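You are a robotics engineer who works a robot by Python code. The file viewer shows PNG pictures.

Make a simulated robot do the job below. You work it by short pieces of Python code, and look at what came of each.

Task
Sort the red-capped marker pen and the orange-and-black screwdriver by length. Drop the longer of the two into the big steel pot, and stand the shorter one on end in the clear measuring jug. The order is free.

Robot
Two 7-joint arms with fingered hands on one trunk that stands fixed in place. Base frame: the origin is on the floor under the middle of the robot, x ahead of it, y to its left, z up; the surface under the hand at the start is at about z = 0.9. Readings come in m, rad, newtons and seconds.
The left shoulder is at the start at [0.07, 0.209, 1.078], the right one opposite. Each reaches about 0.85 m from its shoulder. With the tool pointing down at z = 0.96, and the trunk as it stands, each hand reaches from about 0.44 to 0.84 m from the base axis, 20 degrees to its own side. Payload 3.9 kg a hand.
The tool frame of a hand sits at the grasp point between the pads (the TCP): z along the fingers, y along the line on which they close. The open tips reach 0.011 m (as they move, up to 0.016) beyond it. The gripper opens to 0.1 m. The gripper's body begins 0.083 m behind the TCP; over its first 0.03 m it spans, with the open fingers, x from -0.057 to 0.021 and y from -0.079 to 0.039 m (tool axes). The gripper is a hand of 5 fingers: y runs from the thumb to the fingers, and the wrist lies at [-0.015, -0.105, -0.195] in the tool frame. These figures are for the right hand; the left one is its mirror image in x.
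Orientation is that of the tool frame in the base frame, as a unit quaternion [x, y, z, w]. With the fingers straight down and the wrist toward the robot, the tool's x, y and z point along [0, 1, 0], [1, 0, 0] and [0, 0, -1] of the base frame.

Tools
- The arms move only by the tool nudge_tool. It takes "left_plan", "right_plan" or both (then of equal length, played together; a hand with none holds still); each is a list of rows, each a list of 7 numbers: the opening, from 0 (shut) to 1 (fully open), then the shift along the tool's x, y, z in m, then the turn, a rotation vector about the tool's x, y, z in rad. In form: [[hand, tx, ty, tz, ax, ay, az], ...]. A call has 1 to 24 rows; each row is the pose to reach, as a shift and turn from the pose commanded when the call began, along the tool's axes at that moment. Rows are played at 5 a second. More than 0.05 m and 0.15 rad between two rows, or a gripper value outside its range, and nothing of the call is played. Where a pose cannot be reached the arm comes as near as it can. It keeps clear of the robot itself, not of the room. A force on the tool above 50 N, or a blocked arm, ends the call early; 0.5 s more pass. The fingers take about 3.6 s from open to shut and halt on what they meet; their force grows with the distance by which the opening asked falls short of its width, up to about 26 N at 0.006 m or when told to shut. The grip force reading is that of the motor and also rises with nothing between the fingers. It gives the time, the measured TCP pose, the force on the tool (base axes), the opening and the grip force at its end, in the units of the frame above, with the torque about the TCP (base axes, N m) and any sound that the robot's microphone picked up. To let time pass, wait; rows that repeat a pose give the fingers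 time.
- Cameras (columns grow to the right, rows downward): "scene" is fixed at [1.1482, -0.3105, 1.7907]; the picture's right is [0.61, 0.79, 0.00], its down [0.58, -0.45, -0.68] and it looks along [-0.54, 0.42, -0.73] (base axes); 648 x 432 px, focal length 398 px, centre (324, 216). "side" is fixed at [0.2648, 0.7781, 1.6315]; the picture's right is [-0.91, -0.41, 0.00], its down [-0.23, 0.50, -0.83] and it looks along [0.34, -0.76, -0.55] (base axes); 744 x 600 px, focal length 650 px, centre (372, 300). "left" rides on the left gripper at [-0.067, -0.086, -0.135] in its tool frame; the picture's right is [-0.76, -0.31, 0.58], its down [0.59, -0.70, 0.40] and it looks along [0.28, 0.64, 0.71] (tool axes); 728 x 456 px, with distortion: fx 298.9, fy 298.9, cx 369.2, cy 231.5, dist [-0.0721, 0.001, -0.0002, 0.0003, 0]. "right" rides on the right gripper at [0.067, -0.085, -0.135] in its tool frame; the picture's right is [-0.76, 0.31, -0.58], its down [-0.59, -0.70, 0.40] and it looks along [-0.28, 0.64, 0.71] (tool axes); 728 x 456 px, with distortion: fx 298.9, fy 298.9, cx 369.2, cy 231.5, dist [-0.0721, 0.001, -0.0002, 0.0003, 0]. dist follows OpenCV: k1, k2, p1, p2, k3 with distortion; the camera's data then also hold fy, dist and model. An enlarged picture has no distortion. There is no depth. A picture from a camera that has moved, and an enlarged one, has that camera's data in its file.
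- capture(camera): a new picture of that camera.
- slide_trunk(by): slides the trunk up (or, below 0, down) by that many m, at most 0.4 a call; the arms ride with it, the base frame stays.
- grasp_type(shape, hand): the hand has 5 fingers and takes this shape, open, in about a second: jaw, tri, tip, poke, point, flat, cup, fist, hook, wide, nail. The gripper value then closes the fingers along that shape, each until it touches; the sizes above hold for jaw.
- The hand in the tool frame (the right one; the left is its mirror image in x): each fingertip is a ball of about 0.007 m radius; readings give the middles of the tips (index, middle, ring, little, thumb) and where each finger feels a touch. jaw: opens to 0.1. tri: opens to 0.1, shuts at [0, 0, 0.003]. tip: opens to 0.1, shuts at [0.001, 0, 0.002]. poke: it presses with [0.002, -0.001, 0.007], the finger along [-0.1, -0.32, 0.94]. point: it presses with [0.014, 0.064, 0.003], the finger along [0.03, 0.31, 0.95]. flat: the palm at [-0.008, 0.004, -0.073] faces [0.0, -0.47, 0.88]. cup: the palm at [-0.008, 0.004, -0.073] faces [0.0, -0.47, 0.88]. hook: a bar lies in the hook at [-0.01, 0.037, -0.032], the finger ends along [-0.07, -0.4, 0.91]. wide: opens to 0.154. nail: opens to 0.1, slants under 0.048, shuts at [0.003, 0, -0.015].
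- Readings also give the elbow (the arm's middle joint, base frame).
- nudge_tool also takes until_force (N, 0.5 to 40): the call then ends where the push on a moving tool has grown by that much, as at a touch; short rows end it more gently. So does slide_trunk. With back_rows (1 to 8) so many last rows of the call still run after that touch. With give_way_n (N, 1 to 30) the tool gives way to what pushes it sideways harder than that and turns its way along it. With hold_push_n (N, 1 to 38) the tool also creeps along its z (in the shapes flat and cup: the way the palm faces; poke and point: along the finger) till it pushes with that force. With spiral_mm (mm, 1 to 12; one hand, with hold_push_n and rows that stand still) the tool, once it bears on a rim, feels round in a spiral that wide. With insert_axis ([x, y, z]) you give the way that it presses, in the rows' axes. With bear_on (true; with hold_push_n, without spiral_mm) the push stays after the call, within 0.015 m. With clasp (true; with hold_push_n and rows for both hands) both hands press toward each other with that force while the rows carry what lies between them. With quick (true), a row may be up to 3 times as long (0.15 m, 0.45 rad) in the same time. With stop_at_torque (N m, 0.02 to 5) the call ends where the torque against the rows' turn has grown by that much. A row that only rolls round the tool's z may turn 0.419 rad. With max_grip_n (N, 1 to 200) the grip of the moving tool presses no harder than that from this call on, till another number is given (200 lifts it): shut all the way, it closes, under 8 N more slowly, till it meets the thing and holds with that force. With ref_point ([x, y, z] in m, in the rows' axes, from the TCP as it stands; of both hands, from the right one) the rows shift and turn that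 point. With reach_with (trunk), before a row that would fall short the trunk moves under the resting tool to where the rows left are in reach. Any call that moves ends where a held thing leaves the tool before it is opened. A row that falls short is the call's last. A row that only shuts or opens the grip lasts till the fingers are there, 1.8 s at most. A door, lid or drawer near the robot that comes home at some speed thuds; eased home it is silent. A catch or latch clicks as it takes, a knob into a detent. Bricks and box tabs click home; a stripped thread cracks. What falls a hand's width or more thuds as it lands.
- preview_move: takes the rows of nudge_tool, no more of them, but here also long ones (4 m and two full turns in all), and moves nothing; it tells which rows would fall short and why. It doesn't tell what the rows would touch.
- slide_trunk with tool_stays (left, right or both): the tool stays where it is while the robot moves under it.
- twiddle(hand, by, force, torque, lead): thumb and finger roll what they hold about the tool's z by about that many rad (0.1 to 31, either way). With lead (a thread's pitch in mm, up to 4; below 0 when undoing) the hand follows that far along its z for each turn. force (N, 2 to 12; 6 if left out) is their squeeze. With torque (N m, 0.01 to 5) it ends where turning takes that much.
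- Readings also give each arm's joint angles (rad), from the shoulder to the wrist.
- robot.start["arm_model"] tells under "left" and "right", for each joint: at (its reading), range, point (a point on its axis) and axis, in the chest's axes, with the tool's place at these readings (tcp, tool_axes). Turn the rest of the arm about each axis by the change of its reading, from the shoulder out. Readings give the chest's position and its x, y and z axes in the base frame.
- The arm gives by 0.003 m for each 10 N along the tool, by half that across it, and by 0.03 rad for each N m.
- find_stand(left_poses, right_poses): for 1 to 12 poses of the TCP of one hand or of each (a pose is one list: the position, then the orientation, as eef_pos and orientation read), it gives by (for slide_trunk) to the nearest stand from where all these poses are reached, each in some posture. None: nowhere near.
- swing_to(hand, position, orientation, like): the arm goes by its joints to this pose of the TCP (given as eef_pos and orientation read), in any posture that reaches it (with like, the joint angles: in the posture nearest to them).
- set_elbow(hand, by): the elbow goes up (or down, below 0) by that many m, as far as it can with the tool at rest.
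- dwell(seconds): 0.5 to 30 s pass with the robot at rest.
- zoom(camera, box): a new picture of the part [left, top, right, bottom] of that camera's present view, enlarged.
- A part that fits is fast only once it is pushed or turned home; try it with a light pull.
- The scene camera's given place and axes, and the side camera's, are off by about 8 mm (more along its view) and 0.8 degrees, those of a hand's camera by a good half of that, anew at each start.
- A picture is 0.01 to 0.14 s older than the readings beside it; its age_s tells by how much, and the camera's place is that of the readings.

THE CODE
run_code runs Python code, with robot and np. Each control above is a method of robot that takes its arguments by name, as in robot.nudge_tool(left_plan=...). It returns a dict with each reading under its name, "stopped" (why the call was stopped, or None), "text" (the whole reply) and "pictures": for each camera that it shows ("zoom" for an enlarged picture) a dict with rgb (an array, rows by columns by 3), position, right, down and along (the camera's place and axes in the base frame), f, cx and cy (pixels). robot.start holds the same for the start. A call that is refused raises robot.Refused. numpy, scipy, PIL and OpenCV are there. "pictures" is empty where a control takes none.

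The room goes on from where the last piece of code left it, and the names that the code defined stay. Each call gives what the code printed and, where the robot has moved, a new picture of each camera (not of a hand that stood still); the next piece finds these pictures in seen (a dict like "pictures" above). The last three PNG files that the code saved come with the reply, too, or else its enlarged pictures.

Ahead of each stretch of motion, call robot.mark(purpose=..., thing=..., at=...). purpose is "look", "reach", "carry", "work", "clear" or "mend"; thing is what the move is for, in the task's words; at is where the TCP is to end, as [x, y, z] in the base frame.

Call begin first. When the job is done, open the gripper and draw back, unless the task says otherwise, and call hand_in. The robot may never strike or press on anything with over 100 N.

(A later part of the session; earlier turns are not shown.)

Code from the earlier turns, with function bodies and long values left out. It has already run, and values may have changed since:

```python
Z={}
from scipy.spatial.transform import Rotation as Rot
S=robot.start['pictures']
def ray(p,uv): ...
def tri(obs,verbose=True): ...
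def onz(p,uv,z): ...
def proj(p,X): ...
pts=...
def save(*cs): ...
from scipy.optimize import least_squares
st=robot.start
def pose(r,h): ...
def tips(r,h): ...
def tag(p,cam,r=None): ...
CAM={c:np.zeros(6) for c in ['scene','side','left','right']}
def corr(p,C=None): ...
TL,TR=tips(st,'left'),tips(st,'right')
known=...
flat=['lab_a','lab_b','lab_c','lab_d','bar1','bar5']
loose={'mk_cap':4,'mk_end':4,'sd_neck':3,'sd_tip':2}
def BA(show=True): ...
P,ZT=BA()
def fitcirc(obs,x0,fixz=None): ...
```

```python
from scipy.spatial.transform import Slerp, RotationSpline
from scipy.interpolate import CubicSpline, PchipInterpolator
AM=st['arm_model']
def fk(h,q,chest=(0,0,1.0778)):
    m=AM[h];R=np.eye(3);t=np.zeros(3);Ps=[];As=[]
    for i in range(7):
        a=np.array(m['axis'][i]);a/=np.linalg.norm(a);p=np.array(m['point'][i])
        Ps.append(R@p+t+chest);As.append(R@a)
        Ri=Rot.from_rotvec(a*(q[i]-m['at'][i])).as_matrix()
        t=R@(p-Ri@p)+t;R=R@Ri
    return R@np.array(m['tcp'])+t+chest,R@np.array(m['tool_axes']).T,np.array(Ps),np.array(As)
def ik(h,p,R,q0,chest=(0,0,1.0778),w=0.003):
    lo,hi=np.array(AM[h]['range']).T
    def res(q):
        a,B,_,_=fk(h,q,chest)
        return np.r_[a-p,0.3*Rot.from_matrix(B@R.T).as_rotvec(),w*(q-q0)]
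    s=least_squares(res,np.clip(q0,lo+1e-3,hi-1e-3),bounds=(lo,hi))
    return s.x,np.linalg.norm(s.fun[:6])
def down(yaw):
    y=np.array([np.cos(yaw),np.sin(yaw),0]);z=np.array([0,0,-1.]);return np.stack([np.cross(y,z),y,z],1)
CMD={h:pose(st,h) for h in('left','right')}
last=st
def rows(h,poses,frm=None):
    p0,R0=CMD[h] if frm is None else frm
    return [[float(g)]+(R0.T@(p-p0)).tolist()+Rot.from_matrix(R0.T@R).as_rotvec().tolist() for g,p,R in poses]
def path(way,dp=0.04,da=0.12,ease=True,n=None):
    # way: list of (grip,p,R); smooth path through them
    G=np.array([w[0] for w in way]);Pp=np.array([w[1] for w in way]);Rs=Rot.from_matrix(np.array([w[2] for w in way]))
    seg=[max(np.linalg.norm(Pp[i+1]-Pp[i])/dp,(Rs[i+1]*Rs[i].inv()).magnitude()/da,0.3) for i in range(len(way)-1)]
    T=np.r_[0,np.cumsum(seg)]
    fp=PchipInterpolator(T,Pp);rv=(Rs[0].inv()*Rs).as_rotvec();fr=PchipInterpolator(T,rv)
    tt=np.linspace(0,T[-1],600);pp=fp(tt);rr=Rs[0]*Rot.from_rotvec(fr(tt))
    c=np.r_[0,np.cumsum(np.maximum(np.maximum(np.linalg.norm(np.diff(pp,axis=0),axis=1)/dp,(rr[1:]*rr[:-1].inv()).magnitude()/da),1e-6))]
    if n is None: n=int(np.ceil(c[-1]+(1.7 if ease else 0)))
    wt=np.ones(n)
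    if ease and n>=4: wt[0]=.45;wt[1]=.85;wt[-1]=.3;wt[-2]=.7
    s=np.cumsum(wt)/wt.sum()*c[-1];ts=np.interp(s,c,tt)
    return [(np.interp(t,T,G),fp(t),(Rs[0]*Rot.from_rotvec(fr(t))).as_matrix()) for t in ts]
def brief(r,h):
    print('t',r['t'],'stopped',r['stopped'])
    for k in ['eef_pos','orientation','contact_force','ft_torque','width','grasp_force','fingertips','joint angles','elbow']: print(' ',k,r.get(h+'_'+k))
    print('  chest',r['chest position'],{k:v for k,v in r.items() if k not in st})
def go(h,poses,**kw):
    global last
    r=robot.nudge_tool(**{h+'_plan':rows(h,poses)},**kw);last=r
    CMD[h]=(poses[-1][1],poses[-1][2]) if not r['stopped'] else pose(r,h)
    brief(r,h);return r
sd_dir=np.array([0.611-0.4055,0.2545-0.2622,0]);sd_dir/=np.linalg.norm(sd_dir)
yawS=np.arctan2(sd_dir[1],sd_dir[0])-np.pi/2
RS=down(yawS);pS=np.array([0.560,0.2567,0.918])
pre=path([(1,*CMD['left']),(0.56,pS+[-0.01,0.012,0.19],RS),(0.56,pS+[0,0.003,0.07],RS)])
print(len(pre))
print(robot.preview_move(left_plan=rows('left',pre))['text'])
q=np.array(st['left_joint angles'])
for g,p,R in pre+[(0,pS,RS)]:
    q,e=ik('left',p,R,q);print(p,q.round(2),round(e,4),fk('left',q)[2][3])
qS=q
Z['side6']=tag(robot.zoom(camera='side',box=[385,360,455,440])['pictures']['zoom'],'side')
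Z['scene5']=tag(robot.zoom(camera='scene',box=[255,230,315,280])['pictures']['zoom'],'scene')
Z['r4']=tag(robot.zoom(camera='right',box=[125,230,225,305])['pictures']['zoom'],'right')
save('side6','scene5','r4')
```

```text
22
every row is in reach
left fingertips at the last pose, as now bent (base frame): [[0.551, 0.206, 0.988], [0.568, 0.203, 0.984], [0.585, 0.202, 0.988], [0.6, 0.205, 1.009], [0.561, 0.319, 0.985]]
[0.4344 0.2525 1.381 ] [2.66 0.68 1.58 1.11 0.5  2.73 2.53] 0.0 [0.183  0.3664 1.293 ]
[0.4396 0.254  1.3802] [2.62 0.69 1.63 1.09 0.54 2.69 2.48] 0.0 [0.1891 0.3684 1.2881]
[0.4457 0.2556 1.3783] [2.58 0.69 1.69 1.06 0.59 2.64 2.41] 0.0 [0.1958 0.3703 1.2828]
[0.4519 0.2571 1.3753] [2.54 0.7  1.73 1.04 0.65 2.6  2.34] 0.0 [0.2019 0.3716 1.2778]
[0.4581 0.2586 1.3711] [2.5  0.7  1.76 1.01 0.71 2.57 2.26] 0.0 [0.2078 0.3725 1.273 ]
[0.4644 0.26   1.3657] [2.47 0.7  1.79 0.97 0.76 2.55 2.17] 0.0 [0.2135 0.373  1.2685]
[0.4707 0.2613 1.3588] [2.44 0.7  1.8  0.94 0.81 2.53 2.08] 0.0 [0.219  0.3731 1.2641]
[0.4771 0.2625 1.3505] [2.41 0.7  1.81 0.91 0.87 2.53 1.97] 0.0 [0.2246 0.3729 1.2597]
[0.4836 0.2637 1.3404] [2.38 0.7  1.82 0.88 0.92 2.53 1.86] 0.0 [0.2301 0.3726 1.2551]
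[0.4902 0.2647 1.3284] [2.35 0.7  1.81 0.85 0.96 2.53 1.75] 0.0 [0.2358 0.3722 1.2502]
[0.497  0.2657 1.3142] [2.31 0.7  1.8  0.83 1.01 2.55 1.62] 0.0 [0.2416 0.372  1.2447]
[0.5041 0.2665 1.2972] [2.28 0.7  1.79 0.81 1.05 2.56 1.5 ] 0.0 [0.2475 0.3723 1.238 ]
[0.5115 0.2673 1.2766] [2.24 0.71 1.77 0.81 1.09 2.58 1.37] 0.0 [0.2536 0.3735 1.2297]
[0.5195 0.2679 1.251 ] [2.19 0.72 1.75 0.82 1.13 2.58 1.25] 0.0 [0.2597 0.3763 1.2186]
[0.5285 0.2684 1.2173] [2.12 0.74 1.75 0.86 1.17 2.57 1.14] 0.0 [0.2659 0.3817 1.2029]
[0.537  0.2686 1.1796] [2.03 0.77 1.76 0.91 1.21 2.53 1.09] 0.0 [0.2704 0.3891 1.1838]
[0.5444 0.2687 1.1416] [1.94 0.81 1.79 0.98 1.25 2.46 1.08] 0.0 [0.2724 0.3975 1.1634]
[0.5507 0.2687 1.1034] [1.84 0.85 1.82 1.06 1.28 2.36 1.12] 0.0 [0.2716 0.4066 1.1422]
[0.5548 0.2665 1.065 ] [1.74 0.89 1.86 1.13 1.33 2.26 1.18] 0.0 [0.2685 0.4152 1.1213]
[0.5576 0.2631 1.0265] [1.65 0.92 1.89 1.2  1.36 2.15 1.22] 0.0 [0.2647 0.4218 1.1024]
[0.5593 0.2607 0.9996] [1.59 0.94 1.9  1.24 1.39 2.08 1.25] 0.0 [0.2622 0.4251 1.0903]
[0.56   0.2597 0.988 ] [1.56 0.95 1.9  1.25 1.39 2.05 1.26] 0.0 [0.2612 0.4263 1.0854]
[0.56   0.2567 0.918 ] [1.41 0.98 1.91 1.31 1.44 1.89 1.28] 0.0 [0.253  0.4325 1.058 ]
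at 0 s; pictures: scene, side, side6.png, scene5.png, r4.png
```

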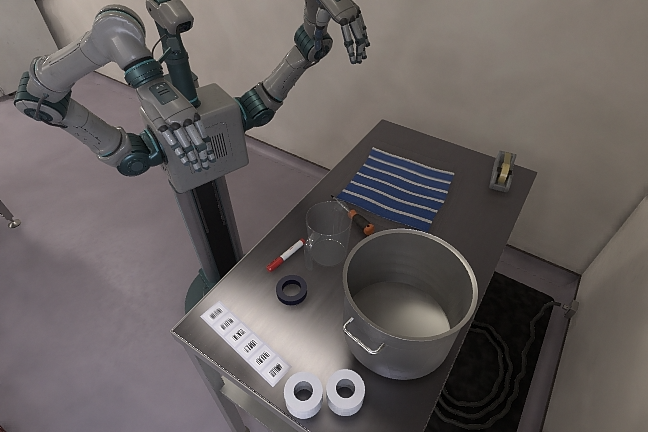

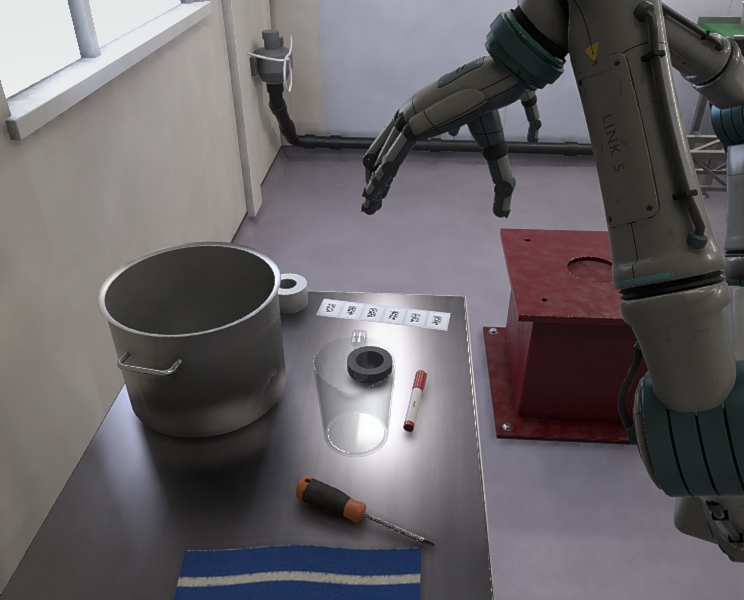

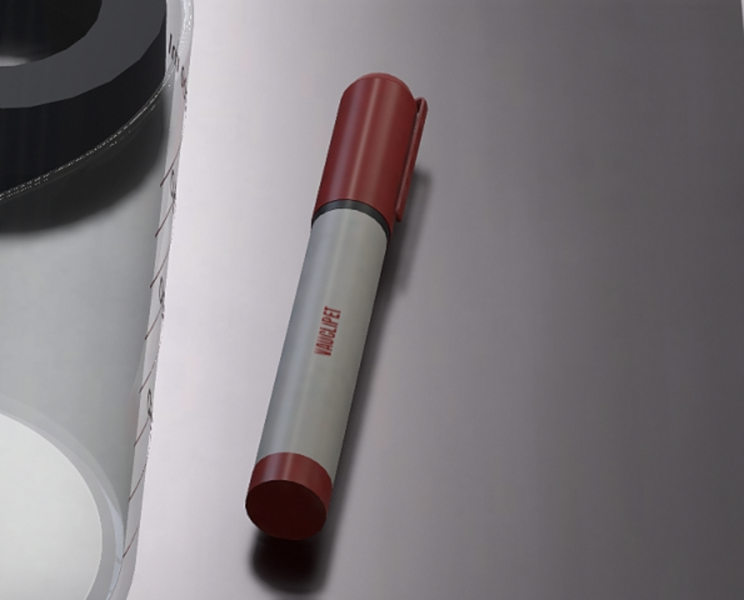

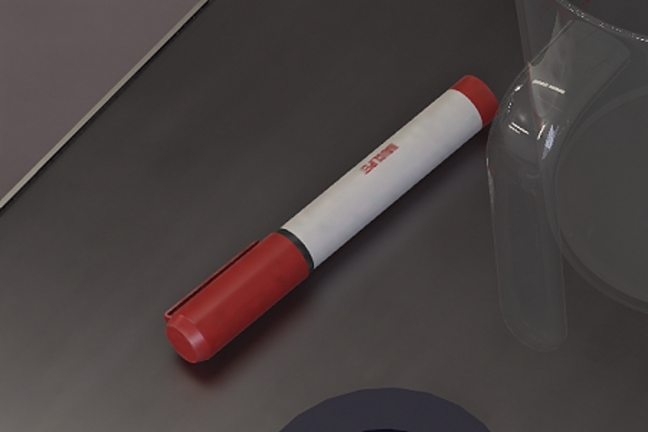

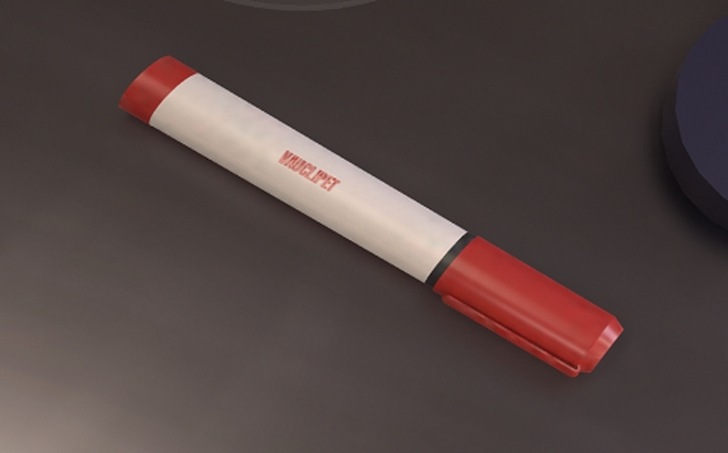

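```python
POT=np.array([0.862,0.1127]);JUG=np.array([0.5846,0.1172])
def dpot(X):
    r=np.hypot(*(X[:,:2]-POT).T);dz=np.maximum(X[:,2]-1.10,0)
    return np.hypot(r-0.131,dz)-0.005
HL=np.array([[0,0.035,0,.015],[0.03,0.035,0,.015],[0,-0.035,0,.015],[0,-0.035,-0.05,.02],[0.035,0.035,-0.04,.025],[0,0.035,-0.04,.025],[0.02,0.0,-0.09,.045],[0.015,-0.04,-0.125,.045],[0.015,-0.08,-0.16,.048],[0.015,-0.105,-0.195,.06],[-0.067,-0.086,-0.135,.03]])
SD=np.array([[-0.155,0,0.01,.004],[-0.1,0,0.007,.004],[0.037,0,0,.017]])
def evalL(x,q0,cz):
    p=x[:3];R=down(x[3])@Rot.from_rotvec([0,x[4],0]).as_matrix()@Rot.from_rotvec([x[5],0,0]).as_matrix()
    q,e=ik('left',p,R,q0,(0,0,cz));_,_,J,_=fk('left',q,(0,0,cz))
    fa=np.linspace(J[3],J[5],10)
    c1=(dpot(p+HL[:,:3]@R.T)-HL[:,3]).min();c2=(dpot(fa)-0.055).min();sd=p+SD[:,:3]@R.T
    return q,e,c1,c2,(dpot(sd)-SD[:,3]).min(),sd[0],J[3],J[5],R
for cz in (1.0778,1.18):
  for x in ([0.85,0.14,1.04,-0.3,-0.6,0],[0.85,0.14,1.04,-0.7,-0.6,0],[0.86,0.13,1.04,-0.3,-0.6,-0.2],[0.85,0.15,1.04,0,-0.6,0],[0.85,0.15,1.02,-0.2,-0.3,0],[0.85,0.15,1.00,-0.2,-0.3,0],[0.85,0.15,1.03,-0.2,-0.3,-0.2],[0.85,0.12,1.07,-0.7,-0.8,0]):
    q,e,c1,c2,c3,tip,el,wr,R=evalL(np.array(x),qS,cz)
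    print(cz,x,q.round(2),'err %.4f hand %.3f fore %.3f sd %.3f'%(e,c1,c2,c3),'tip',tip,'el',el,'wr',wr)
```

```text
1.0778 [0.85, 0.14, 1.04, -0.3, -0.6, 0] [1.68 0.2  1.98 0.19 1.49 1.31 2.63] err 0.0820 hand -0.014 fore 0.069 sd 0.018 tip [0.8105 0.0124 1.1193] el [0.3549 0.2386 1.1214] wr [0.6873 0.2732 1.1724]
1.0778 [0.85, 0.14, 1.04, -0.7, -0.6, 0] [1.67 0.21 2.09 0.19 1.41 1.55 2.23] err 0.1324 hand -0.013 fore 0.074 sd 0.012 tip [0.7639 0.0378 1.1193] el [0.3545 0.2435 1.1204] wr [0.6864 0.2839 1.1702]
1.0778 [0.86, 0.13, 1.04, -0.3, -0.6, -0.2] [1.65 0.18 2.05 0.19 1.52 1.11 2.67] err 0.0563 hand -0.020 fore 0.053 sd 0.015 tip [0.8225 0.0019 1.1194] el [0.3563 0.234  1.1145] wr [0.6904 0.2634 1.1574]
1.0778 [0.85, 0.15, 1.04, 0, -0.6, 0] [1.69 0.18 1.96 0.19 1.39 1.17 2.95] err 0.0490 hand -0.024 fore 0.066 sd 0.030 tip [0.85   0.0164 1.1193] el [0.3549 0.2339 1.1237] wr [0.6875 0.2631 1.1774]
1.0778 [0.85, 0.15, 1.02, -0.2, -0.3, 0] [1.71 0.14 1.87 0.19 1.29 1.23 2.72] err 0.0613 hand -0.006 fore 0.056 sd 0.004 tip [0.82   0.002  1.0563] el [0.3554 0.221  1.1261] wr [0.6885 0.2351 1.1825]
1.0778 [0.85, 0.15, 1.0, -0.2, -0.3, 0] [1.68 0.14 1.87 0.19 1.3  1.2  2.71] err 0.0588 hand -0.019 fore 0.042 sd 0.004 tip [0.82   0.002  1.0363] el [0.3567 0.221  1.118 ] wr [0.6912 0.2351 1.1649]
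1.0778 [0.85, 0.15, 1.03, -0.2, -0.3, -0.2] [1.69 0.14 1.92 0.19 1.33 1.06 2.75] err 0.0301 hand -0.012 fore 0.053 sd 0.004 tip [0.822  0.0016 1.0664] el [0.3557 0.2221 1.1238] wr [0.6892 0.2374 1.1776]
1.0778 [0.85, 0.12, 1.07, -0.7, -0.8, 0] [1.67 0.21 2.14 0.19 1.49 1.6  2.34] err 0.1473 hand 0.000 fore 0.077 sd 0.055 tip [0.7758 0.0319 1.1742] el [0.3542 0.2446 1.1211] wr [0.6859 0.2863 1.1717]
1.18 [0.85, 0.14, 1.04, -0.3, -0.6, 0] [1.53 0.19 2.02 0.19 1.52 1.2  2.56] err 0.0753 hand -0.014 fore 0.072 sd 0.018 tip [0.8105 0.0124 1.1193] el [0.3582 0.2382 1.1824] wr [0.6946 0.2725 1.1853]
1.18 [0.85, 0.14, 1.04, -0.7, -0.6, 0] [1.54 0.21 1.99 0.19 1.56 1.44 2.17] err 0.1257 hand -0.013 fore 0.080 sd 0.012 tip [0.7639 0.0378 1.1193] el [0.3577 0.2425 1.1841] wr [0.6935 0.2819 1.1888]
1.18 [0.86, 0.13, 1.04, -0.3, -0.6, -0.2] [1.5  0.18 2.1  0.19 1.58 1.   2.59] err 0.0518 hand -0.020 fore 0.055 sd 0.015 tip [0.8225 0.0019 1.1194] el [0.3586 0.2339 1.174 ] wr [0.6954 0.263  1.1671]
1.18 [0.85, 0.15, 1.04, 0, -0.6, 0] [1.54 0.18 2.   0.19 1.44 1.04 2.9 ] err 0.0418 hand -0.024 fore 0.067 sd 0.030 tip [0.85   0.0164 1.1193] el [0.3586 0.234  1.1828] wr [0.6954 0.2634 1.1861]
1.18 [0.85, 0.15, 1.02, -0.2, -0.3, 0] [1.56 0.14 1.9  0.19 1.33 1.09 2.7 ] err 0.0534 hand -0.006 fore 0.059 sd 0.004 tip [0.82   0.002  1.0563] el [0.3594 0.2209 1.1858] wr [0.6972 0.2348 1.1926]
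1.18 [0.85, 0.15, 1.0, -0.2, -0.3, 0] [1.53 0.14 1.91 0.19 1.34 1.05 2.7 ] err 0.0533 hand -0.019 fore 0.045 sd 0.004 tip [0.82   0.002  1.0363] el [0.3595 0.2207 1.1773] wr [0.6973 0.2346 1.1741]
1.18 [0.85, 0.15, 1.03, -0.2, -0.3, -0.2] [1.54 0.14 1.97 0.19 1.38 0.91 2.71] err 0.0229 hand -0.012 fore 0.053 sd 0.004 tip [0.822  0.0016 1.0664] el [0.3594 0.2224 1.1817] wr [0.6972 0.2379 1.1838]
1.18 [0.85, 0.12, 1.07, -0.7, -0.8, 0] [1.55 0.21 2.03 0.19 1.64 1.51 2.26] err 0.1402 hand 0.000 fore 0.084 sd 0.055 tip [0.7758 0.0319 1.1742] el [0.3576 0.2436 1.186 ] wr [0.6932 0.2842 1.193 ]
at 0 s; pictures: none, as the robot has not moved
```

```python
from scipy.optimize import minimize
q0=np.array(AM['left']['at']);p_,R_,J_,_=fk('left',q0);WL=R_.T@(J_[5]-p_);print(WL)
for q4 in (0.2,0.4,0.5,0.6,0.7):
    qq=q0.copy();qq[3]=q4;J=fk('left',qq)[2];print(q4,np.linalg.norm(J[5]-J[1]))
def RL(x): return down(x[3])@Rot.from_rotvec([0,x[4],0]).as_matrix()@Rot.from_rotvec([x[5],0,0]).as_matrix()
for cz in (1.0778,1.19):
  for tilt in (0,0.3,0.6,0.9):
    def cons(x):
        p=x[:3];R=RL(x);sh=np.array([0.07,0.209,cz]);w=p+R@WL;sd=p+SD[:,:3]@R.T
        return np.r_[0.612-np.linalg.norm(w-sh),dpot(p+HL[:,:3]@R.T)-HL[:,3]-0.015,dpot(np.linspace(sh,w,12))-0.07,0.105-np.hypot(*(sd[:,:2]-POT).T)-SD[:,3],0.08-np.hypot(*(p[:2]-POT)),sd[:,2]-0.93]
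    s=minimize(lambda x:x[2]+0.01*x[5]**2+0.01*(x[3]+0.4)**2,[0.85,0.14,1.12,-0.1,tilt,0.0],constraints={'type':'ineq','fun':cons},bounds=[(.7,1),(0,.3),(.9,1.3),(-1.5,1),(tilt,tilt),(-.9,.9)],method='SLSQP')
    q,e,c1,c2,c3,tip,el,wr,R=evalL(s.x,qS,cz)
    print(cz,s.success,s.x,q.round(2),'err %.4f hand %.3f fore %.3f sd %.3f'%(e,c1,c2,c3),'tip',tip,'el',el,'wr',wr,'z',R[:,2])
```

```text
[ 0.0151 -0.1052 -0.195 ]
0.2 0.6278464725554938
0.4 0.6244294483570489
0.5 0.6203908809050669
0.6 0.6148113342342185
0.7 0.6077050205688206
1.0778 False [ 0.8471  0.163   1.0656  0.2533  0.     -0.3803] [ 1.79 -0.02  2.57  0.03  0.19  1.01  3.  ] err 0.0650 hand 0.015 fore 0.083 sd 0.019 tip [0.8896 0.0139 1.0563] el [0.3452 0.1862 1.1655] wr [0.678  0.1885 1.2254] z [ 0.3594  0.093  -0.9285]
1.0778 True [ 0.8372  0.1628  1.067  -0.0922  0.3    -0.3799] [1.6  0.2  2.13 0.64 0.33 1.14 3.  ] err 0.0002 hand 0.015 fore 0.068 sd 0.021 tip [0.8275 0.0178 1.0123] el [0.3568 0.2416 1.1027] wr [0.6654 0.1512 1.2072] z [ 0.3946  0.2391 -0.8872]
1.0778 True [ 0.8316  0.1578  1.0621 -0.3753  0.6    -0.2392] [1.69 0.22 1.84 0.64 0.6  1.1  2.7 ] err 0.0001 hand 0.015 fore 0.067 sd 0.021 tip [0.7889 0.043  0.9666] el [0.3544 0.2432 1.1209] wr [0.664  0.1374 1.2064] z [ 0.4215  0.4235 -0.8018]
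1.0778 True [ 0.8309  0.1588  1.0727 -0.7794  0.9     0.0629] [1.73 0.19 1.75 0.64 0.61 1.12 2.34] err 0.0001 hand 0.015 fore 0.070 sd 0.027 tip [0.7683 0.0963 0.9451] el [0.354  0.2356 1.1281] wr [0.6607 0.1187 1.2096] z [ 0.5047  0.6003 -0.6204]
1.19 False [ 0.8456  0.1631  1.0714  0.289   0.     -0.2806] [ 1.65 -0.    2.57  0.03  0.26  0.95  3.  ] err 0.0781 hand 0.015 fore 0.099 sd 0.019 tip [0.8925 0.0153 1.0618] el [0.3554 0.1914 1.2368] wr [0.6933 0.1999 1.2476] z [ 0.2655  0.0789 -0.9609]
1.19 True [ 0.8378  0.163   1.0624 -0.0987  0.3    -0.2934] [1.37 0.15 2.36 0.64 0.09 1.1  3.  ] err 0.0003 hand 0.015 fore 0.069 sd 0.021 tip [0.8263 0.0182 1.0074] el [0.3566 0.2299 1.153 ] wr [0.6783 0.1471 1.2162] z [ 0.3156  0.253  -0.9145]
1.19 True [ 0.8298  0.1624  1.0548 -0.4     0.6    -0.1396] [1.51 0.23 1.83 0.68 0.49 1.04 2.81] err 0.0001 hand 0.015 fore 0.065 sd 0.021 tip [0.7834 0.0492 0.9591] el [0.3572 0.2455 1.1806] wr [0.6744 0.1323 1.2106] z [ 0.3459  0.4608 -0.8173]
1.19 True [ 0.8383  0.1723  1.0676 -0.7732  0.9     0.1296] [1.54 0.19 1.74 0.64 0.47 1.02 2.52] err 0.0001 hand 0.015 fore 0.062 sd 0.033 tip [0.7755 0.1098 0.9401] el [0.3585 0.2356 1.1871] wr [0.6749 0.1184 1.2081] z [ 0.45    0.6462 -0.6164]
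at 0 s; pictures: none, as the robot has not moved
```

```python
robot.mark(purpose='reach',thing='orange-and-black screwdriver',at=pS.tolist())
Rm=down(yawS+0.25)
pre=path([(1,*CMD['left']),(0.62,pS+[-0.02,0.016,0.19],Rm),(0.56,pS+[0,0.004,0.06],RS)],dp=0.04,da=0.125)
print(len(pre))
r=go('left',pre)
```

```text
18
t 4.1 stopped None
  eef_pos [0.5589, 0.26, 0.9792]
  orientation [1.0, -0.019, 0.0, 0.0]
  contact_force [-0.1, 0.1, 0.0]
  ft_torque [0.01, -0.03, -0.01]
  width 0.055
  grasp_force 0.1
  fingertips [[-0.0057, 0.0349, 0.0033], [0.0107, 0.0351, 0.0037], [0.0269, 0.0355, -0.0002], [0.0429, 0.035, -0.0127], [0.0008, -0.036, 0.0028]]
  joint angles [1.52, 0.955, 1.936, 1.262, 1.381, 2.047, 1.255]
  elbow [0.2589, 0.4271, 1.0794]
  chest [0.0001, -0.0001, 1.0778] {"left joints allow a turn about the tool's z of": [4.887, -1.222]}
at 4 s; pictures: scene, left, side
```

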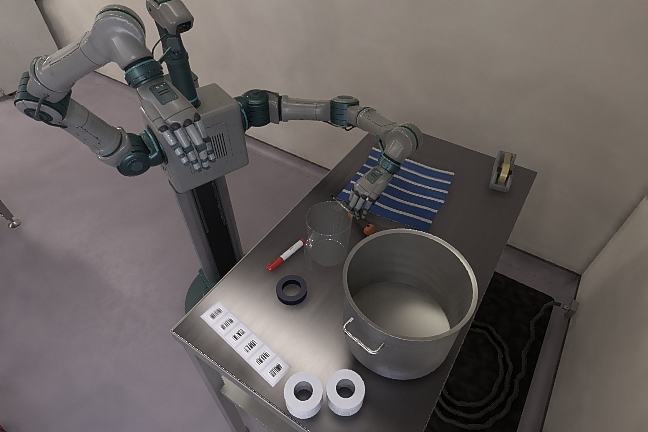

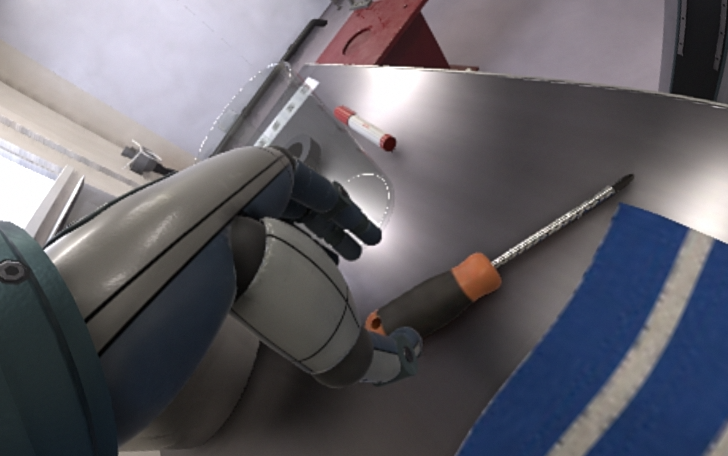

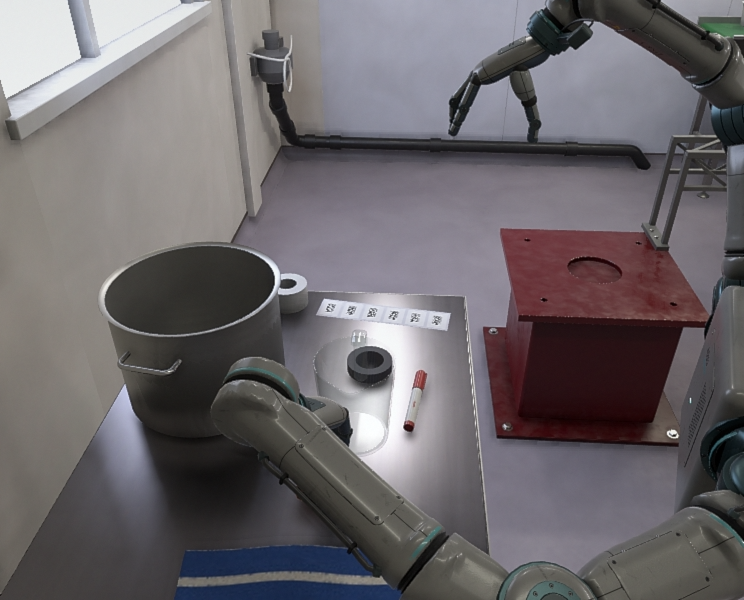

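```python
Z['l4']=tag(robot.zoom(camera='left',box=[330,150,660,400])['pictures']['zoom'],'left')
Z['l5']=tag(robot.zoom(camera='left',box=[280,60,440,180])['pictures']['zoom'],'left')
for n in ['sd_hole','sd_tip','sd_black','sd_neck','cloth']: print(n,proj(corr(Z['l4']),P[n]))
for n in ['mk_end','mk_logo','mk_cap']: print(n,proj(corr(Z['l5']),P[n]))
print(proj(corr(Z['l4']),tips(last,'left')), proj(corr(Z['l4']),pS))
save('l4','l5')
```

```text
sd_hole [139.4285 294.9246]
sd_tip [585.6088  45.5079]
sd_black [545.4515  71.896 ]
sd_neck [334.207  200.1513]
cloth [560.7459  94.5248]
mk_end [473.2229 318.1686]
mk_logo [386.3376 251.7435]
mk_cap [283.2446 195.7883]
[[132.0656 148.9779]
 [100.9879 173.4713]
 [ 64.5671 192.5137]
 [ 13.5353 205.9798]
 [188.1529 333.3757]] [220.4809 263.6773]
at 4 s; pictures: l4.png, l5.png
```

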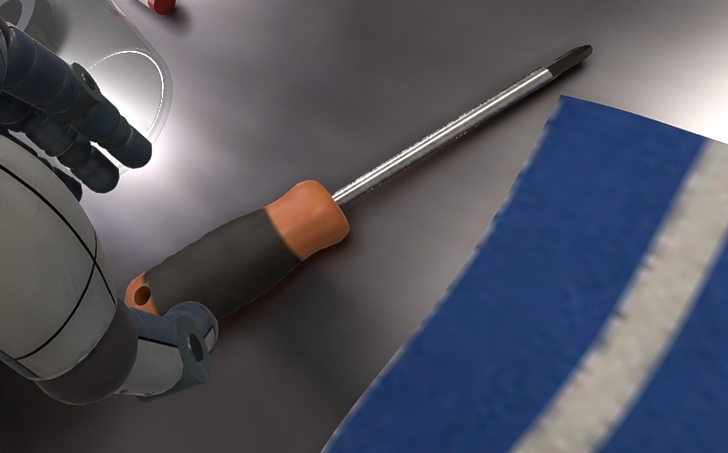

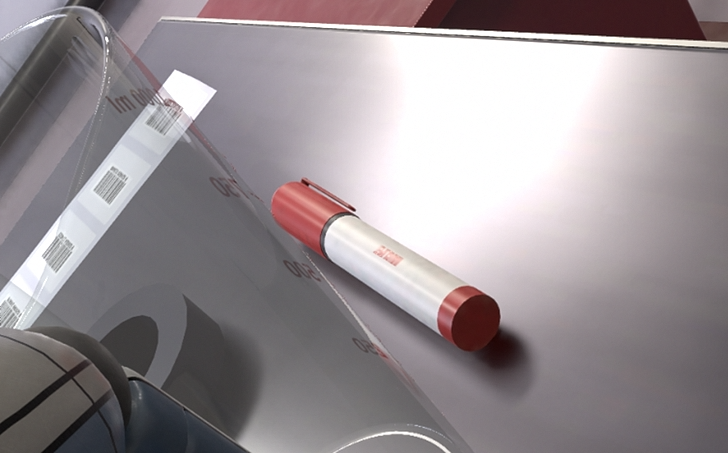

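```python
pS=np.array([0.561,0.2567,0.9152])
ps=[(0.56,pS+[0,0.003,0.045],RS),(0.54,pS+[0,0.002,0.024],RS),(0.52,pS+[0,0.0005,0.008],RS),(0.5,pS,RS),(0.5,pS,RS),(0.0,pS,RS)]
r=go('left',ps,max_grip_n=15)
```

```text
t 7.0 stopped None
  eef_pos [0.559, 0.2561, 0.9173]
  orientation [1.0, -0.019, 0.001, 0.0]
  contact_force [-0.5, -0.1, 0.0]
  ft_torque [0.01, 0.02, 0.03]
  width 0.0265
  grasp_force 15.4
  fingertips [[-0.0058, 0.0191, 0.0039], [0.0108, 0.0193, 0.0031], [0.0283, 0.0184, -0.0002], [0.0414, 0.0168, -0.0105], [-0.0011, -0.0228, 0.0028]]
  joint angles [1.389, 0.983, 1.936, 1.319, 1.433, 1.89, 1.286]
  elbow [0.2522, 0.4325, 1.0573]
  chest [0.0001, -0.0001, 1.0778] {'left_mean force': [0.02, 0.25, -0.16], 'left_touch': [[-0.0053, 0.014, 0.001], [0.0108, 0.0137, 0.0029], [0.0235, 0.0137, -0.0003], None, [-0.0008, -0.018, 0.0035]], 'right_mean force': [-0.1, -0.08, 0.0], "left joints allow a turn about the tool's z of": [4.887, -1.222]}
at 7 s; pictures: scene, left, side
```

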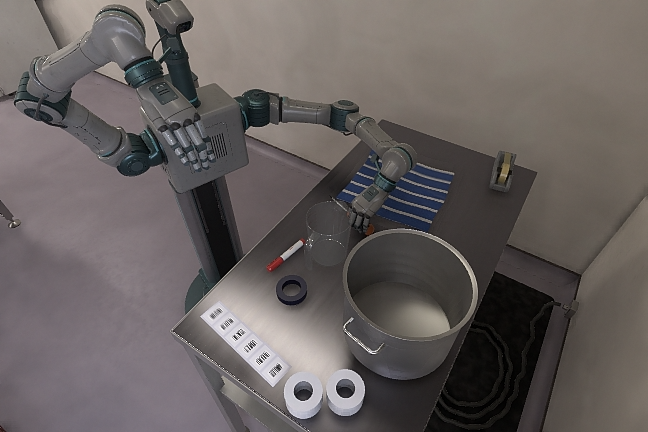

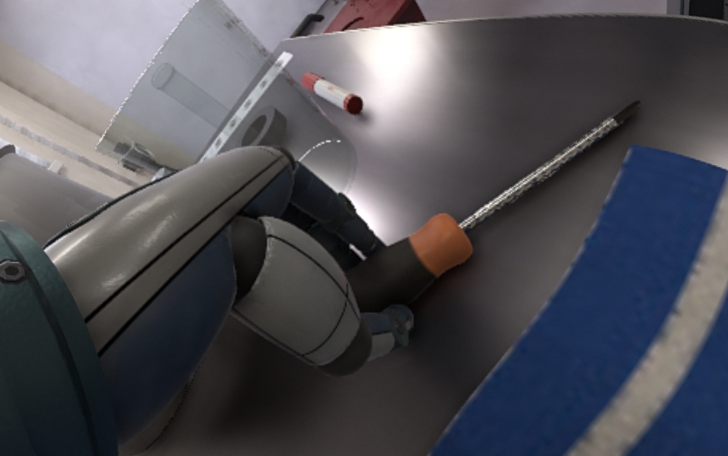

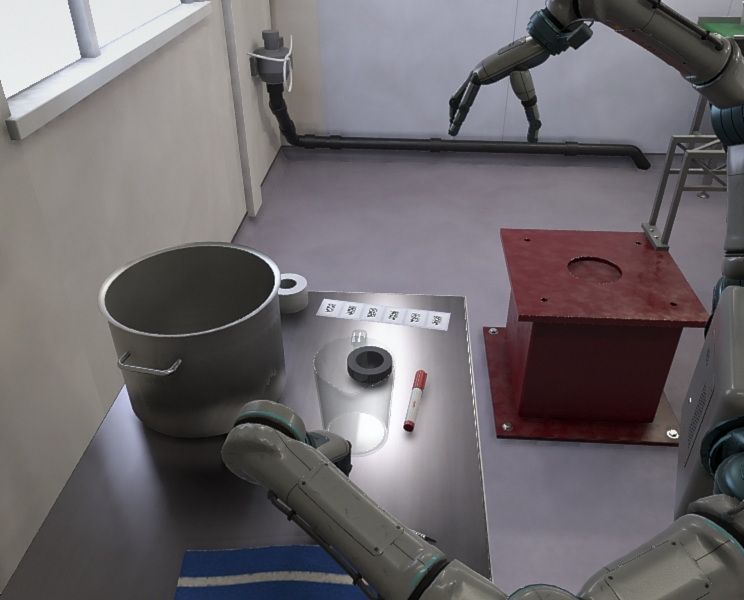

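```python
def W(g,x): x=np.array(x,float);return (g,x[:3],RL(x))
wayC=[(0,*CMD['left']),(0,np.array([0.564,0.262,1.03]),RS),W(0,[0.62,0.245,1.15,-1.35,0.02,-0.05]),W(0,[0.745,0.198,1.195,-0.75,0.16,-0.28]),W(0,[0.822,0.163,1.165,-0.38,0.40,-0.45]),W(0,[0.831,0.155,1.06,-0.40,0.62,-0.25])]
carry=path(wayC,dp=0.04,da=0.125);print(len(carry))
def djug(X):
    r=np.hypot(*(X[:,:2]-JUG).T);dz=np.maximum(X[:,2]-1.046,0);rr=0.0485+(np.clip(X[:,2],.9,1.046)-0.9)/0.146*0.009
    return np.hypot(r-rr,dz)-0.0015
q=np.array(last['left_joint angles'])
SDl=np.linspace([-0.155,0,0.012],[0.04,0,0],8)
for g,p,R in carry:
    q,e=ik('left',p,R,q);J=fk('left',q)[2];sd=p+SDl@R.T;hh=p+HL[:,:3]@R.T
    print(p,q.round(2),'e%.4f hand %.3f fore %.3f sd %.3f jug %.3f %.3f'%(e,(dpot(hh)-HL[:,3]).min(),(dpot(np.linspace(J[3],J[5],10))-.055).min(),dpot(sd).min(),djug(sd).min(),(djug(hh)-HL[:,3]).min()),sd[0])
print(robot.preview_move(left_plan=rows('left',carry))['text'])
```

```text
20
[0.5611 0.2585 0.9324] [1.43 0.97 1.93 1.29 1.42 1.93 1.27] e0.0000 hand 0.128 fore 0.188 sd 0.162 jug 0.089 0.026 [0.4062 0.2643 0.9204]
[0.5616 0.2608 0.9651] [1.5  0.96 1.92 1.26 1.4  2.01 1.26] e0.0000 hand 0.128 fore 0.194 sd 0.163 jug 0.089 0.026 [0.4067 0.2666 0.9531]
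[0.5628 0.2619 1.0035] [1.59 0.92 1.91 1.21 1.37 2.11 1.23] e0.0000 hand 0.128 fore 0.206 sd 0.162 jug 0.088 0.025 [0.4079 0.2677 0.9915]
[0.5653 0.2618 1.0419] [1.69 0.88 1.88 1.13 1.33 2.2  1.19] e0.0000 hand 0.125 fore 0.221 sd 0.160 jug 0.086 0.035 [0.4104 0.267  1.0299]
[0.5756 0.2589 1.0788] [1.78 0.81 1.86 1.01 1.3  2.26 1.19] e0.0000 hand 0.115 fore 0.237 sd 0.151 jug 0.088 0.043 [0.4207 0.257  1.0662]
[0.5918 0.254  1.1134] [1.85 0.72 1.85 0.86 1.27 2.28 1.21] e0.0000 hand 0.108 fore 0.253 sd 0.137 jug 0.099 0.065 [0.4375 0.2401 1.0999]
[0.6136 0.2471 1.1442] [1.93 0.59 1.83 0.65 1.24 2.28 1.24] e0.0000 hand 0.096 fore 0.267 sd 0.125 jug 0.110 0.093 [0.4617 0.2172 1.1295]
[0.6382 0.2388 1.1621] [1.97 0.47 1.85 0.45 1.22 2.21 1.3 ] e0.0001 hand 0.084 fore 0.271 sd 0.114 jug 0.111 0.113 [0.4911 0.1913 1.1452]
[0.6613 0.2306 1.1741] [2.   0.37 1.87 0.29 1.22 2.11 1.37] e0.0001 hand 0.078 fore 0.272 sd 0.106 jug 0.109 0.131 [0.521  0.1666 1.154 ]
[0.684  0.2221 1.1833] [2.01 0.31 1.91 0.19 1.24 1.98 1.48] e0.0006 hand 0.077 fore 0.269 sd 0.102 jug 0.113 0.148 [0.5524 0.1427 1.1595]
[0.7068 0.2134 1.19  ] [2.01 0.27 1.94 0.16 1.26 1.82 1.61] e0.0001 hand 0.080 fore 0.263 sd 0.097 jug 0.122 0.155 [0.5859 0.1198 1.1623]
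[0.7304 0.204  1.1942] [2.03 0.19 1.96 0.05 1.27 1.67 1.7 ] e0.0000 hand 0.083 fore 0.253 sd 0.088 jug 0.115 0.161 [0.6217 0.0977 1.1617]
[0.7548 0.1939 1.1945] [2.02 0.14 1.96 0.03 1.27 1.5  1.83] e0.0013 hand 0.072 fore 0.238 sd 0.073 jug 0.111 0.166 [0.6598 0.0772 1.1553]
[0.7769 0.1845 1.1906] [2.   0.1  1.96 0.03 1.26 1.34 1.96] e0.0050 hand 0.060 fore 0.219 sd 0.051 jug 0.117 0.170 [0.6965 0.0604 1.1427]
[0.7977 0.1753 1.1838] [1.98 0.06 1.94 0.03 1.24 1.18 2.09] e0.0088 hand 0.052 fore 0.197 sd 0.025 jug 0.132 0.175 [0.7326 0.0462 1.1266]
[0.8177 0.1657 1.1714] [1.94 0.01 1.9  0.03 1.2  1.01 2.23] e0.0123 hand 0.045 fore 0.169 sd 0.005 jug 0.154 0.149 [0.768  0.0345 1.1043]
[0.8273 0.1585 1.1368] [ 1.88 -0.03  1.84  0.03  1.14  0.93  2.3 ] e0.0165 hand 0.029 fore 0.130 sd 0.014 jug 0.158 0.110 [0.7837 0.0325 1.0569]
[0.8301 0.1559 1.0985] [ 1.83 -0.07  1.77  0.03  1.07  0.92  2.35] e0.0174 hand 0.020 fore 0.095 sd 0.020 jug 0.161 0.075 [0.7876 0.0369 1.0078]
[0.8309 0.1551 1.0715] [ 1.8  -0.09  1.72  0.03  1.03  0.92  2.39] e0.0165 hand 0.014 fore 0.072 sd 0.023 jug 0.162 0.052 [0.7878 0.0416 0.9745]
[0.831 0.155 1.06 ] [ 1.78 -0.1   1.7   0.03  1.01  0.92  2.4 ] e0.0158 hand 0.011 fore 0.062 sd 0.024 jug 0.162 0.044 [0.7872 0.0439 0.9605]
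every row is in reach
left fingertips at the last pose, as now bent (base frame): [[0.846, 0.143, 1.058], [0.851, 0.155, 1.068], [0.854, 0.167, 1.08], [0.852, 0.174, 1.097], [0.812, 0.168, 1.053]]
at 7 s; pictures: scene, side
```

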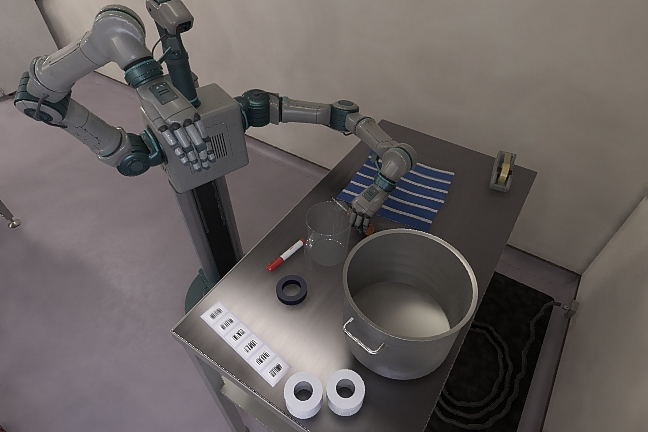

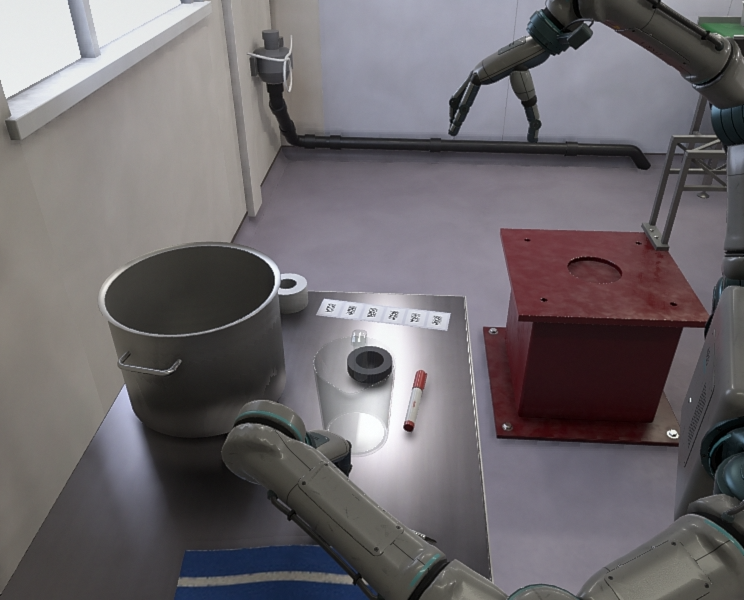

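```python
wayC=[(0,*CMD['left']),(0,np.array([0.563,0.262,1.03]),RS),W(0,[0.60,0.247,1.14,-1.30,0.02,-0.10]),W(0,[0.735,0.200,1.20,-0.65,0.16,-0.38]),W(0,[0.825,0.167,1.18,-0.30,0.38,-0.52]),W(0,[0.831,0.156,1.06,-0.38,0.61,-0.26])]
carry=path(wayC,dp=0.04,da=0.125);print(len(carry))
q=np.array(last['left_joint angles'])
for g,p,R in carry:
    q,e=ik('left',p,R,q);J=fk('left',q)[2];sd=p+SDl@R.T;hh=p+HL[:,:3]@R.T
    print(p,q.round(2),'e%.4f reach %.3f hand %.3f fore %.3f sd %.3f jug %.3f %.3f'%(e,np.linalg.norm(p+R@WL-[.07,.209,1.0778]),(dpot(hh)-HL[:,3]).min(),(dpot(np.linspace(J[3],J[5],10))-.055).min(),dpot(sd).min(),djug(sd).min(),(djug(hh)-HL[:,3]).min()),sd[0],(dpot(hh)-HL[:,3]).argmin())
```

```text
20
[0.561  0.2587 0.9329] [1.43 0.97 1.93 1.29 1.42 1.93 1.27] e0.0000 reach 0.535 hand 0.128 fore 0.188 sd 0.162 jug 0.089 0.026 [0.4062 0.2645 0.9209] 4
[0.5614 0.261  0.9663] [1.5  0.96 1.92 1.26 1.4  2.02 1.26] e0.0000 reach 0.540 hand 0.128 fore 0.195 sd 0.163 jug 0.089 0.026 [0.4065 0.2668 0.9543] 4
[0.5623 0.2619 1.0058] [1.6  0.92 1.91 1.21 1.36 2.11 1.23] e0.0000 reach 0.549 hand 0.128 fore 0.207 sd 0.163 jug 0.088 0.025 [0.4074 0.2677 0.9938] 4
[0.5644 0.2616 1.0452] [1.69 0.88 1.88 1.13 1.33 2.2  1.2 ] e0.0000 reach 0.560 hand 0.126 fore 0.224 sd 0.161 jug 0.085 0.035 [0.4094 0.2659 1.0331] 4
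[0.5731 0.258  1.0835] [1.76 0.83 1.9  1.05 1.32 2.22 1.26] e0.0000 reach 0.571 hand 0.118 fore 0.245 sd 0.153 jug 0.090 0.046 [0.4184 0.2499 1.0704] 4
[0.5863 0.2525 1.1177] [1.81 0.78 1.93 0.97 1.31 2.19 1.38] e0.0000 reach 0.581 hand 0.115 fore 0.265 sd 0.143 jug 0.100 0.069 [0.4337 0.2262 1.1036] 4
[0.6019 0.2463 1.142 ] [1.83 0.74 1.97 0.92 1.29 2.12 1.51] e0.0000 reach 0.587 hand 0.105 fore 0.278 sd 0.135 jug 0.106 0.092 [0.4537 0.2018 1.1269] 1
[0.6213 0.2392 1.1593] [1.84 0.71 2.02 0.88 1.28 2.02 1.65] e0.0000 reach 0.591 hand 0.096 fore 0.284 sd 0.127 jug 0.108 0.110 [0.4797 0.1776 1.1419] 1
[0.643  0.2316 1.1734] [1.83 0.68 2.06 0.86 1.27 1.91 1.79] e0.0000 reach 0.593 hand 0.090 fore 0.285 sd 0.120 jug 0.109 0.129 [0.5098 0.1541 1.1532] 1
[0.6664 0.2237 1.1849] [1.83 0.65 2.1  0.85 1.24 1.78 1.92] e0.0000 reach 0.594 hand 0.089 fore 0.282 sd 0.114 jug 0.115 0.142 [0.5436 0.1314 1.1613] 1
[0.6915 0.2151 1.1937] [1.81 0.61 2.13 0.85 1.21 1.64 2.06] e0.0000 reach 0.594 hand 0.090 fore 0.274 sd 0.108 jug 0.128 0.149 [0.5808 0.1095 1.1661] 0
[0.7183 0.2059 1.199 ] [1.8  0.57 2.14 0.85 1.15 1.51 2.2 ] e0.0000 reach 0.594 hand 0.091 fore 0.261 sd 0.096 jug 0.120 0.156 [0.6213 0.0887 1.1668] 0
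[0.7465 0.196  1.1996] [1.79 0.53 2.13 0.84 1.07 1.37 2.34] e0.0000 reach 0.595 hand 0.077 fore 0.242 sd 0.078 jug 0.119 0.163 [0.6648 0.0696 1.1609] 2
[0.7744 0.1868 1.1968] [1.78 0.47 2.11 0.82 0.97 1.24 2.47] e0.0000 reach 0.597 hand 0.064 fore 0.218 sd 0.054 jug 0.130 0.171 [0.7083 0.0543 1.1493] 2
[0.8016 0.1775 1.1916] [1.77 0.41 2.07 0.78 0.86 1.12 2.6 ] e0.0000 reach 0.601 hand 0.057 fore 0.192 sd 0.030 jug 0.153 0.169 [0.7518 0.0417 1.1347] 2
[0.8257 0.166  1.1776] [1.77 0.32 2.02 0.71 0.74 1.03 2.72] e0.0000 reach 0.607 hand 0.052 fore 0.160 sd 0.019 jug 0.176 0.146 [0.7902 0.0309 1.1094] 2
[0.8293 0.1598 1.1388] [1.74 0.3  1.95 0.73 0.67 1.05 2.75] e0.0000 reach 0.606 hand 0.030 fore 0.127 sd 0.020 jug 0.168 0.110 [0.7944 0.0309 1.0593] 2
[0.8306 0.1571 1.0995] [1.71 0.28 1.89 0.73 0.62 1.07 2.75] e0.0000 reach 0.605 hand 0.021 fore 0.096 sd 0.023 jug 0.166 0.076 [0.7935 0.0354 1.0101] 3
[0.831  0.1562 1.0718] [1.69 0.26 1.85 0.72 0.6  1.08 2.74] e0.0000 reach 0.606 hand 0.013 fore 0.073 sd 0.025 jug 0.165 0.053 [0.7908 0.0404 0.9761] 3
[0.831 0.156 1.06 ] [1.68 0.25 1.83 0.71 0.59 1.08 2.73] e0.0000 reach 0.607 hand 0.011 fore 0.064 sd 0.025 jug 0.164 0.044 [0.7892 0.043  0.9617] 7
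at 7 s; pictures: none, as the robot has not moved
```

```python
wayC[-1]=W(0,[0.834,0.156,1.075,-0.38,0.60,-0.28])
carry=path(wayC,dp=0.04,da=0.125)
robot.mark(purpose='carry',thing='orange-and-black screwdriver',at=[0.836,0.154,1.055])
r=go('left',carry)
Z['a']=tag(robot.zoom(camera='scene',box=[290,130,530,350])['pictures']['zoom'],'scene')
Z['b']=tag(robot.zoom(camera='side',box=[80,150,400,400])['pictures']['zoom'],'side')
save('a','b')
```

```text
t 11.6 stopped None
  eef_pos [0.8331, 0.1558, 1.0761]
  orientation [0.805, 0.497, 0.318, -0.055]
  contact_force [-0.5, -0.1, -1.7]
  ft_torque [0.02, 0.01, 0.01]
  width 0.0263
  grasp_force 14.7
  fingertips [[-0.0058, 0.0191, 0.0039], [0.0108, 0.02, 0.0029], [0.0283, 0.0184, -0.0002], [0.0414, 0.0168, -0.0105], [-0.0004, -0.0226, 0.003]]
  joint angles [1.702, 0.236, 1.848, 0.667, 0.621, 1.073, 2.697]
  elbow [0.3522, 0.2456, 1.122]
  chest [0.0002, -0.0, 1.0779] {'left_touch': [[-0.0064, 0.0149, 0.0002], [0.0112, 0.0141, 0.0022], [0.024, 0.0143, 0.0002], [0.0402, 0.0121, -0.0097], [0.0, -0.0178, 0.0038]], "left joints allow a turn about the tool's z of": [0.175, -0.175]}
at 12 s; pictures: scene, left, side, a.png, b.png
```

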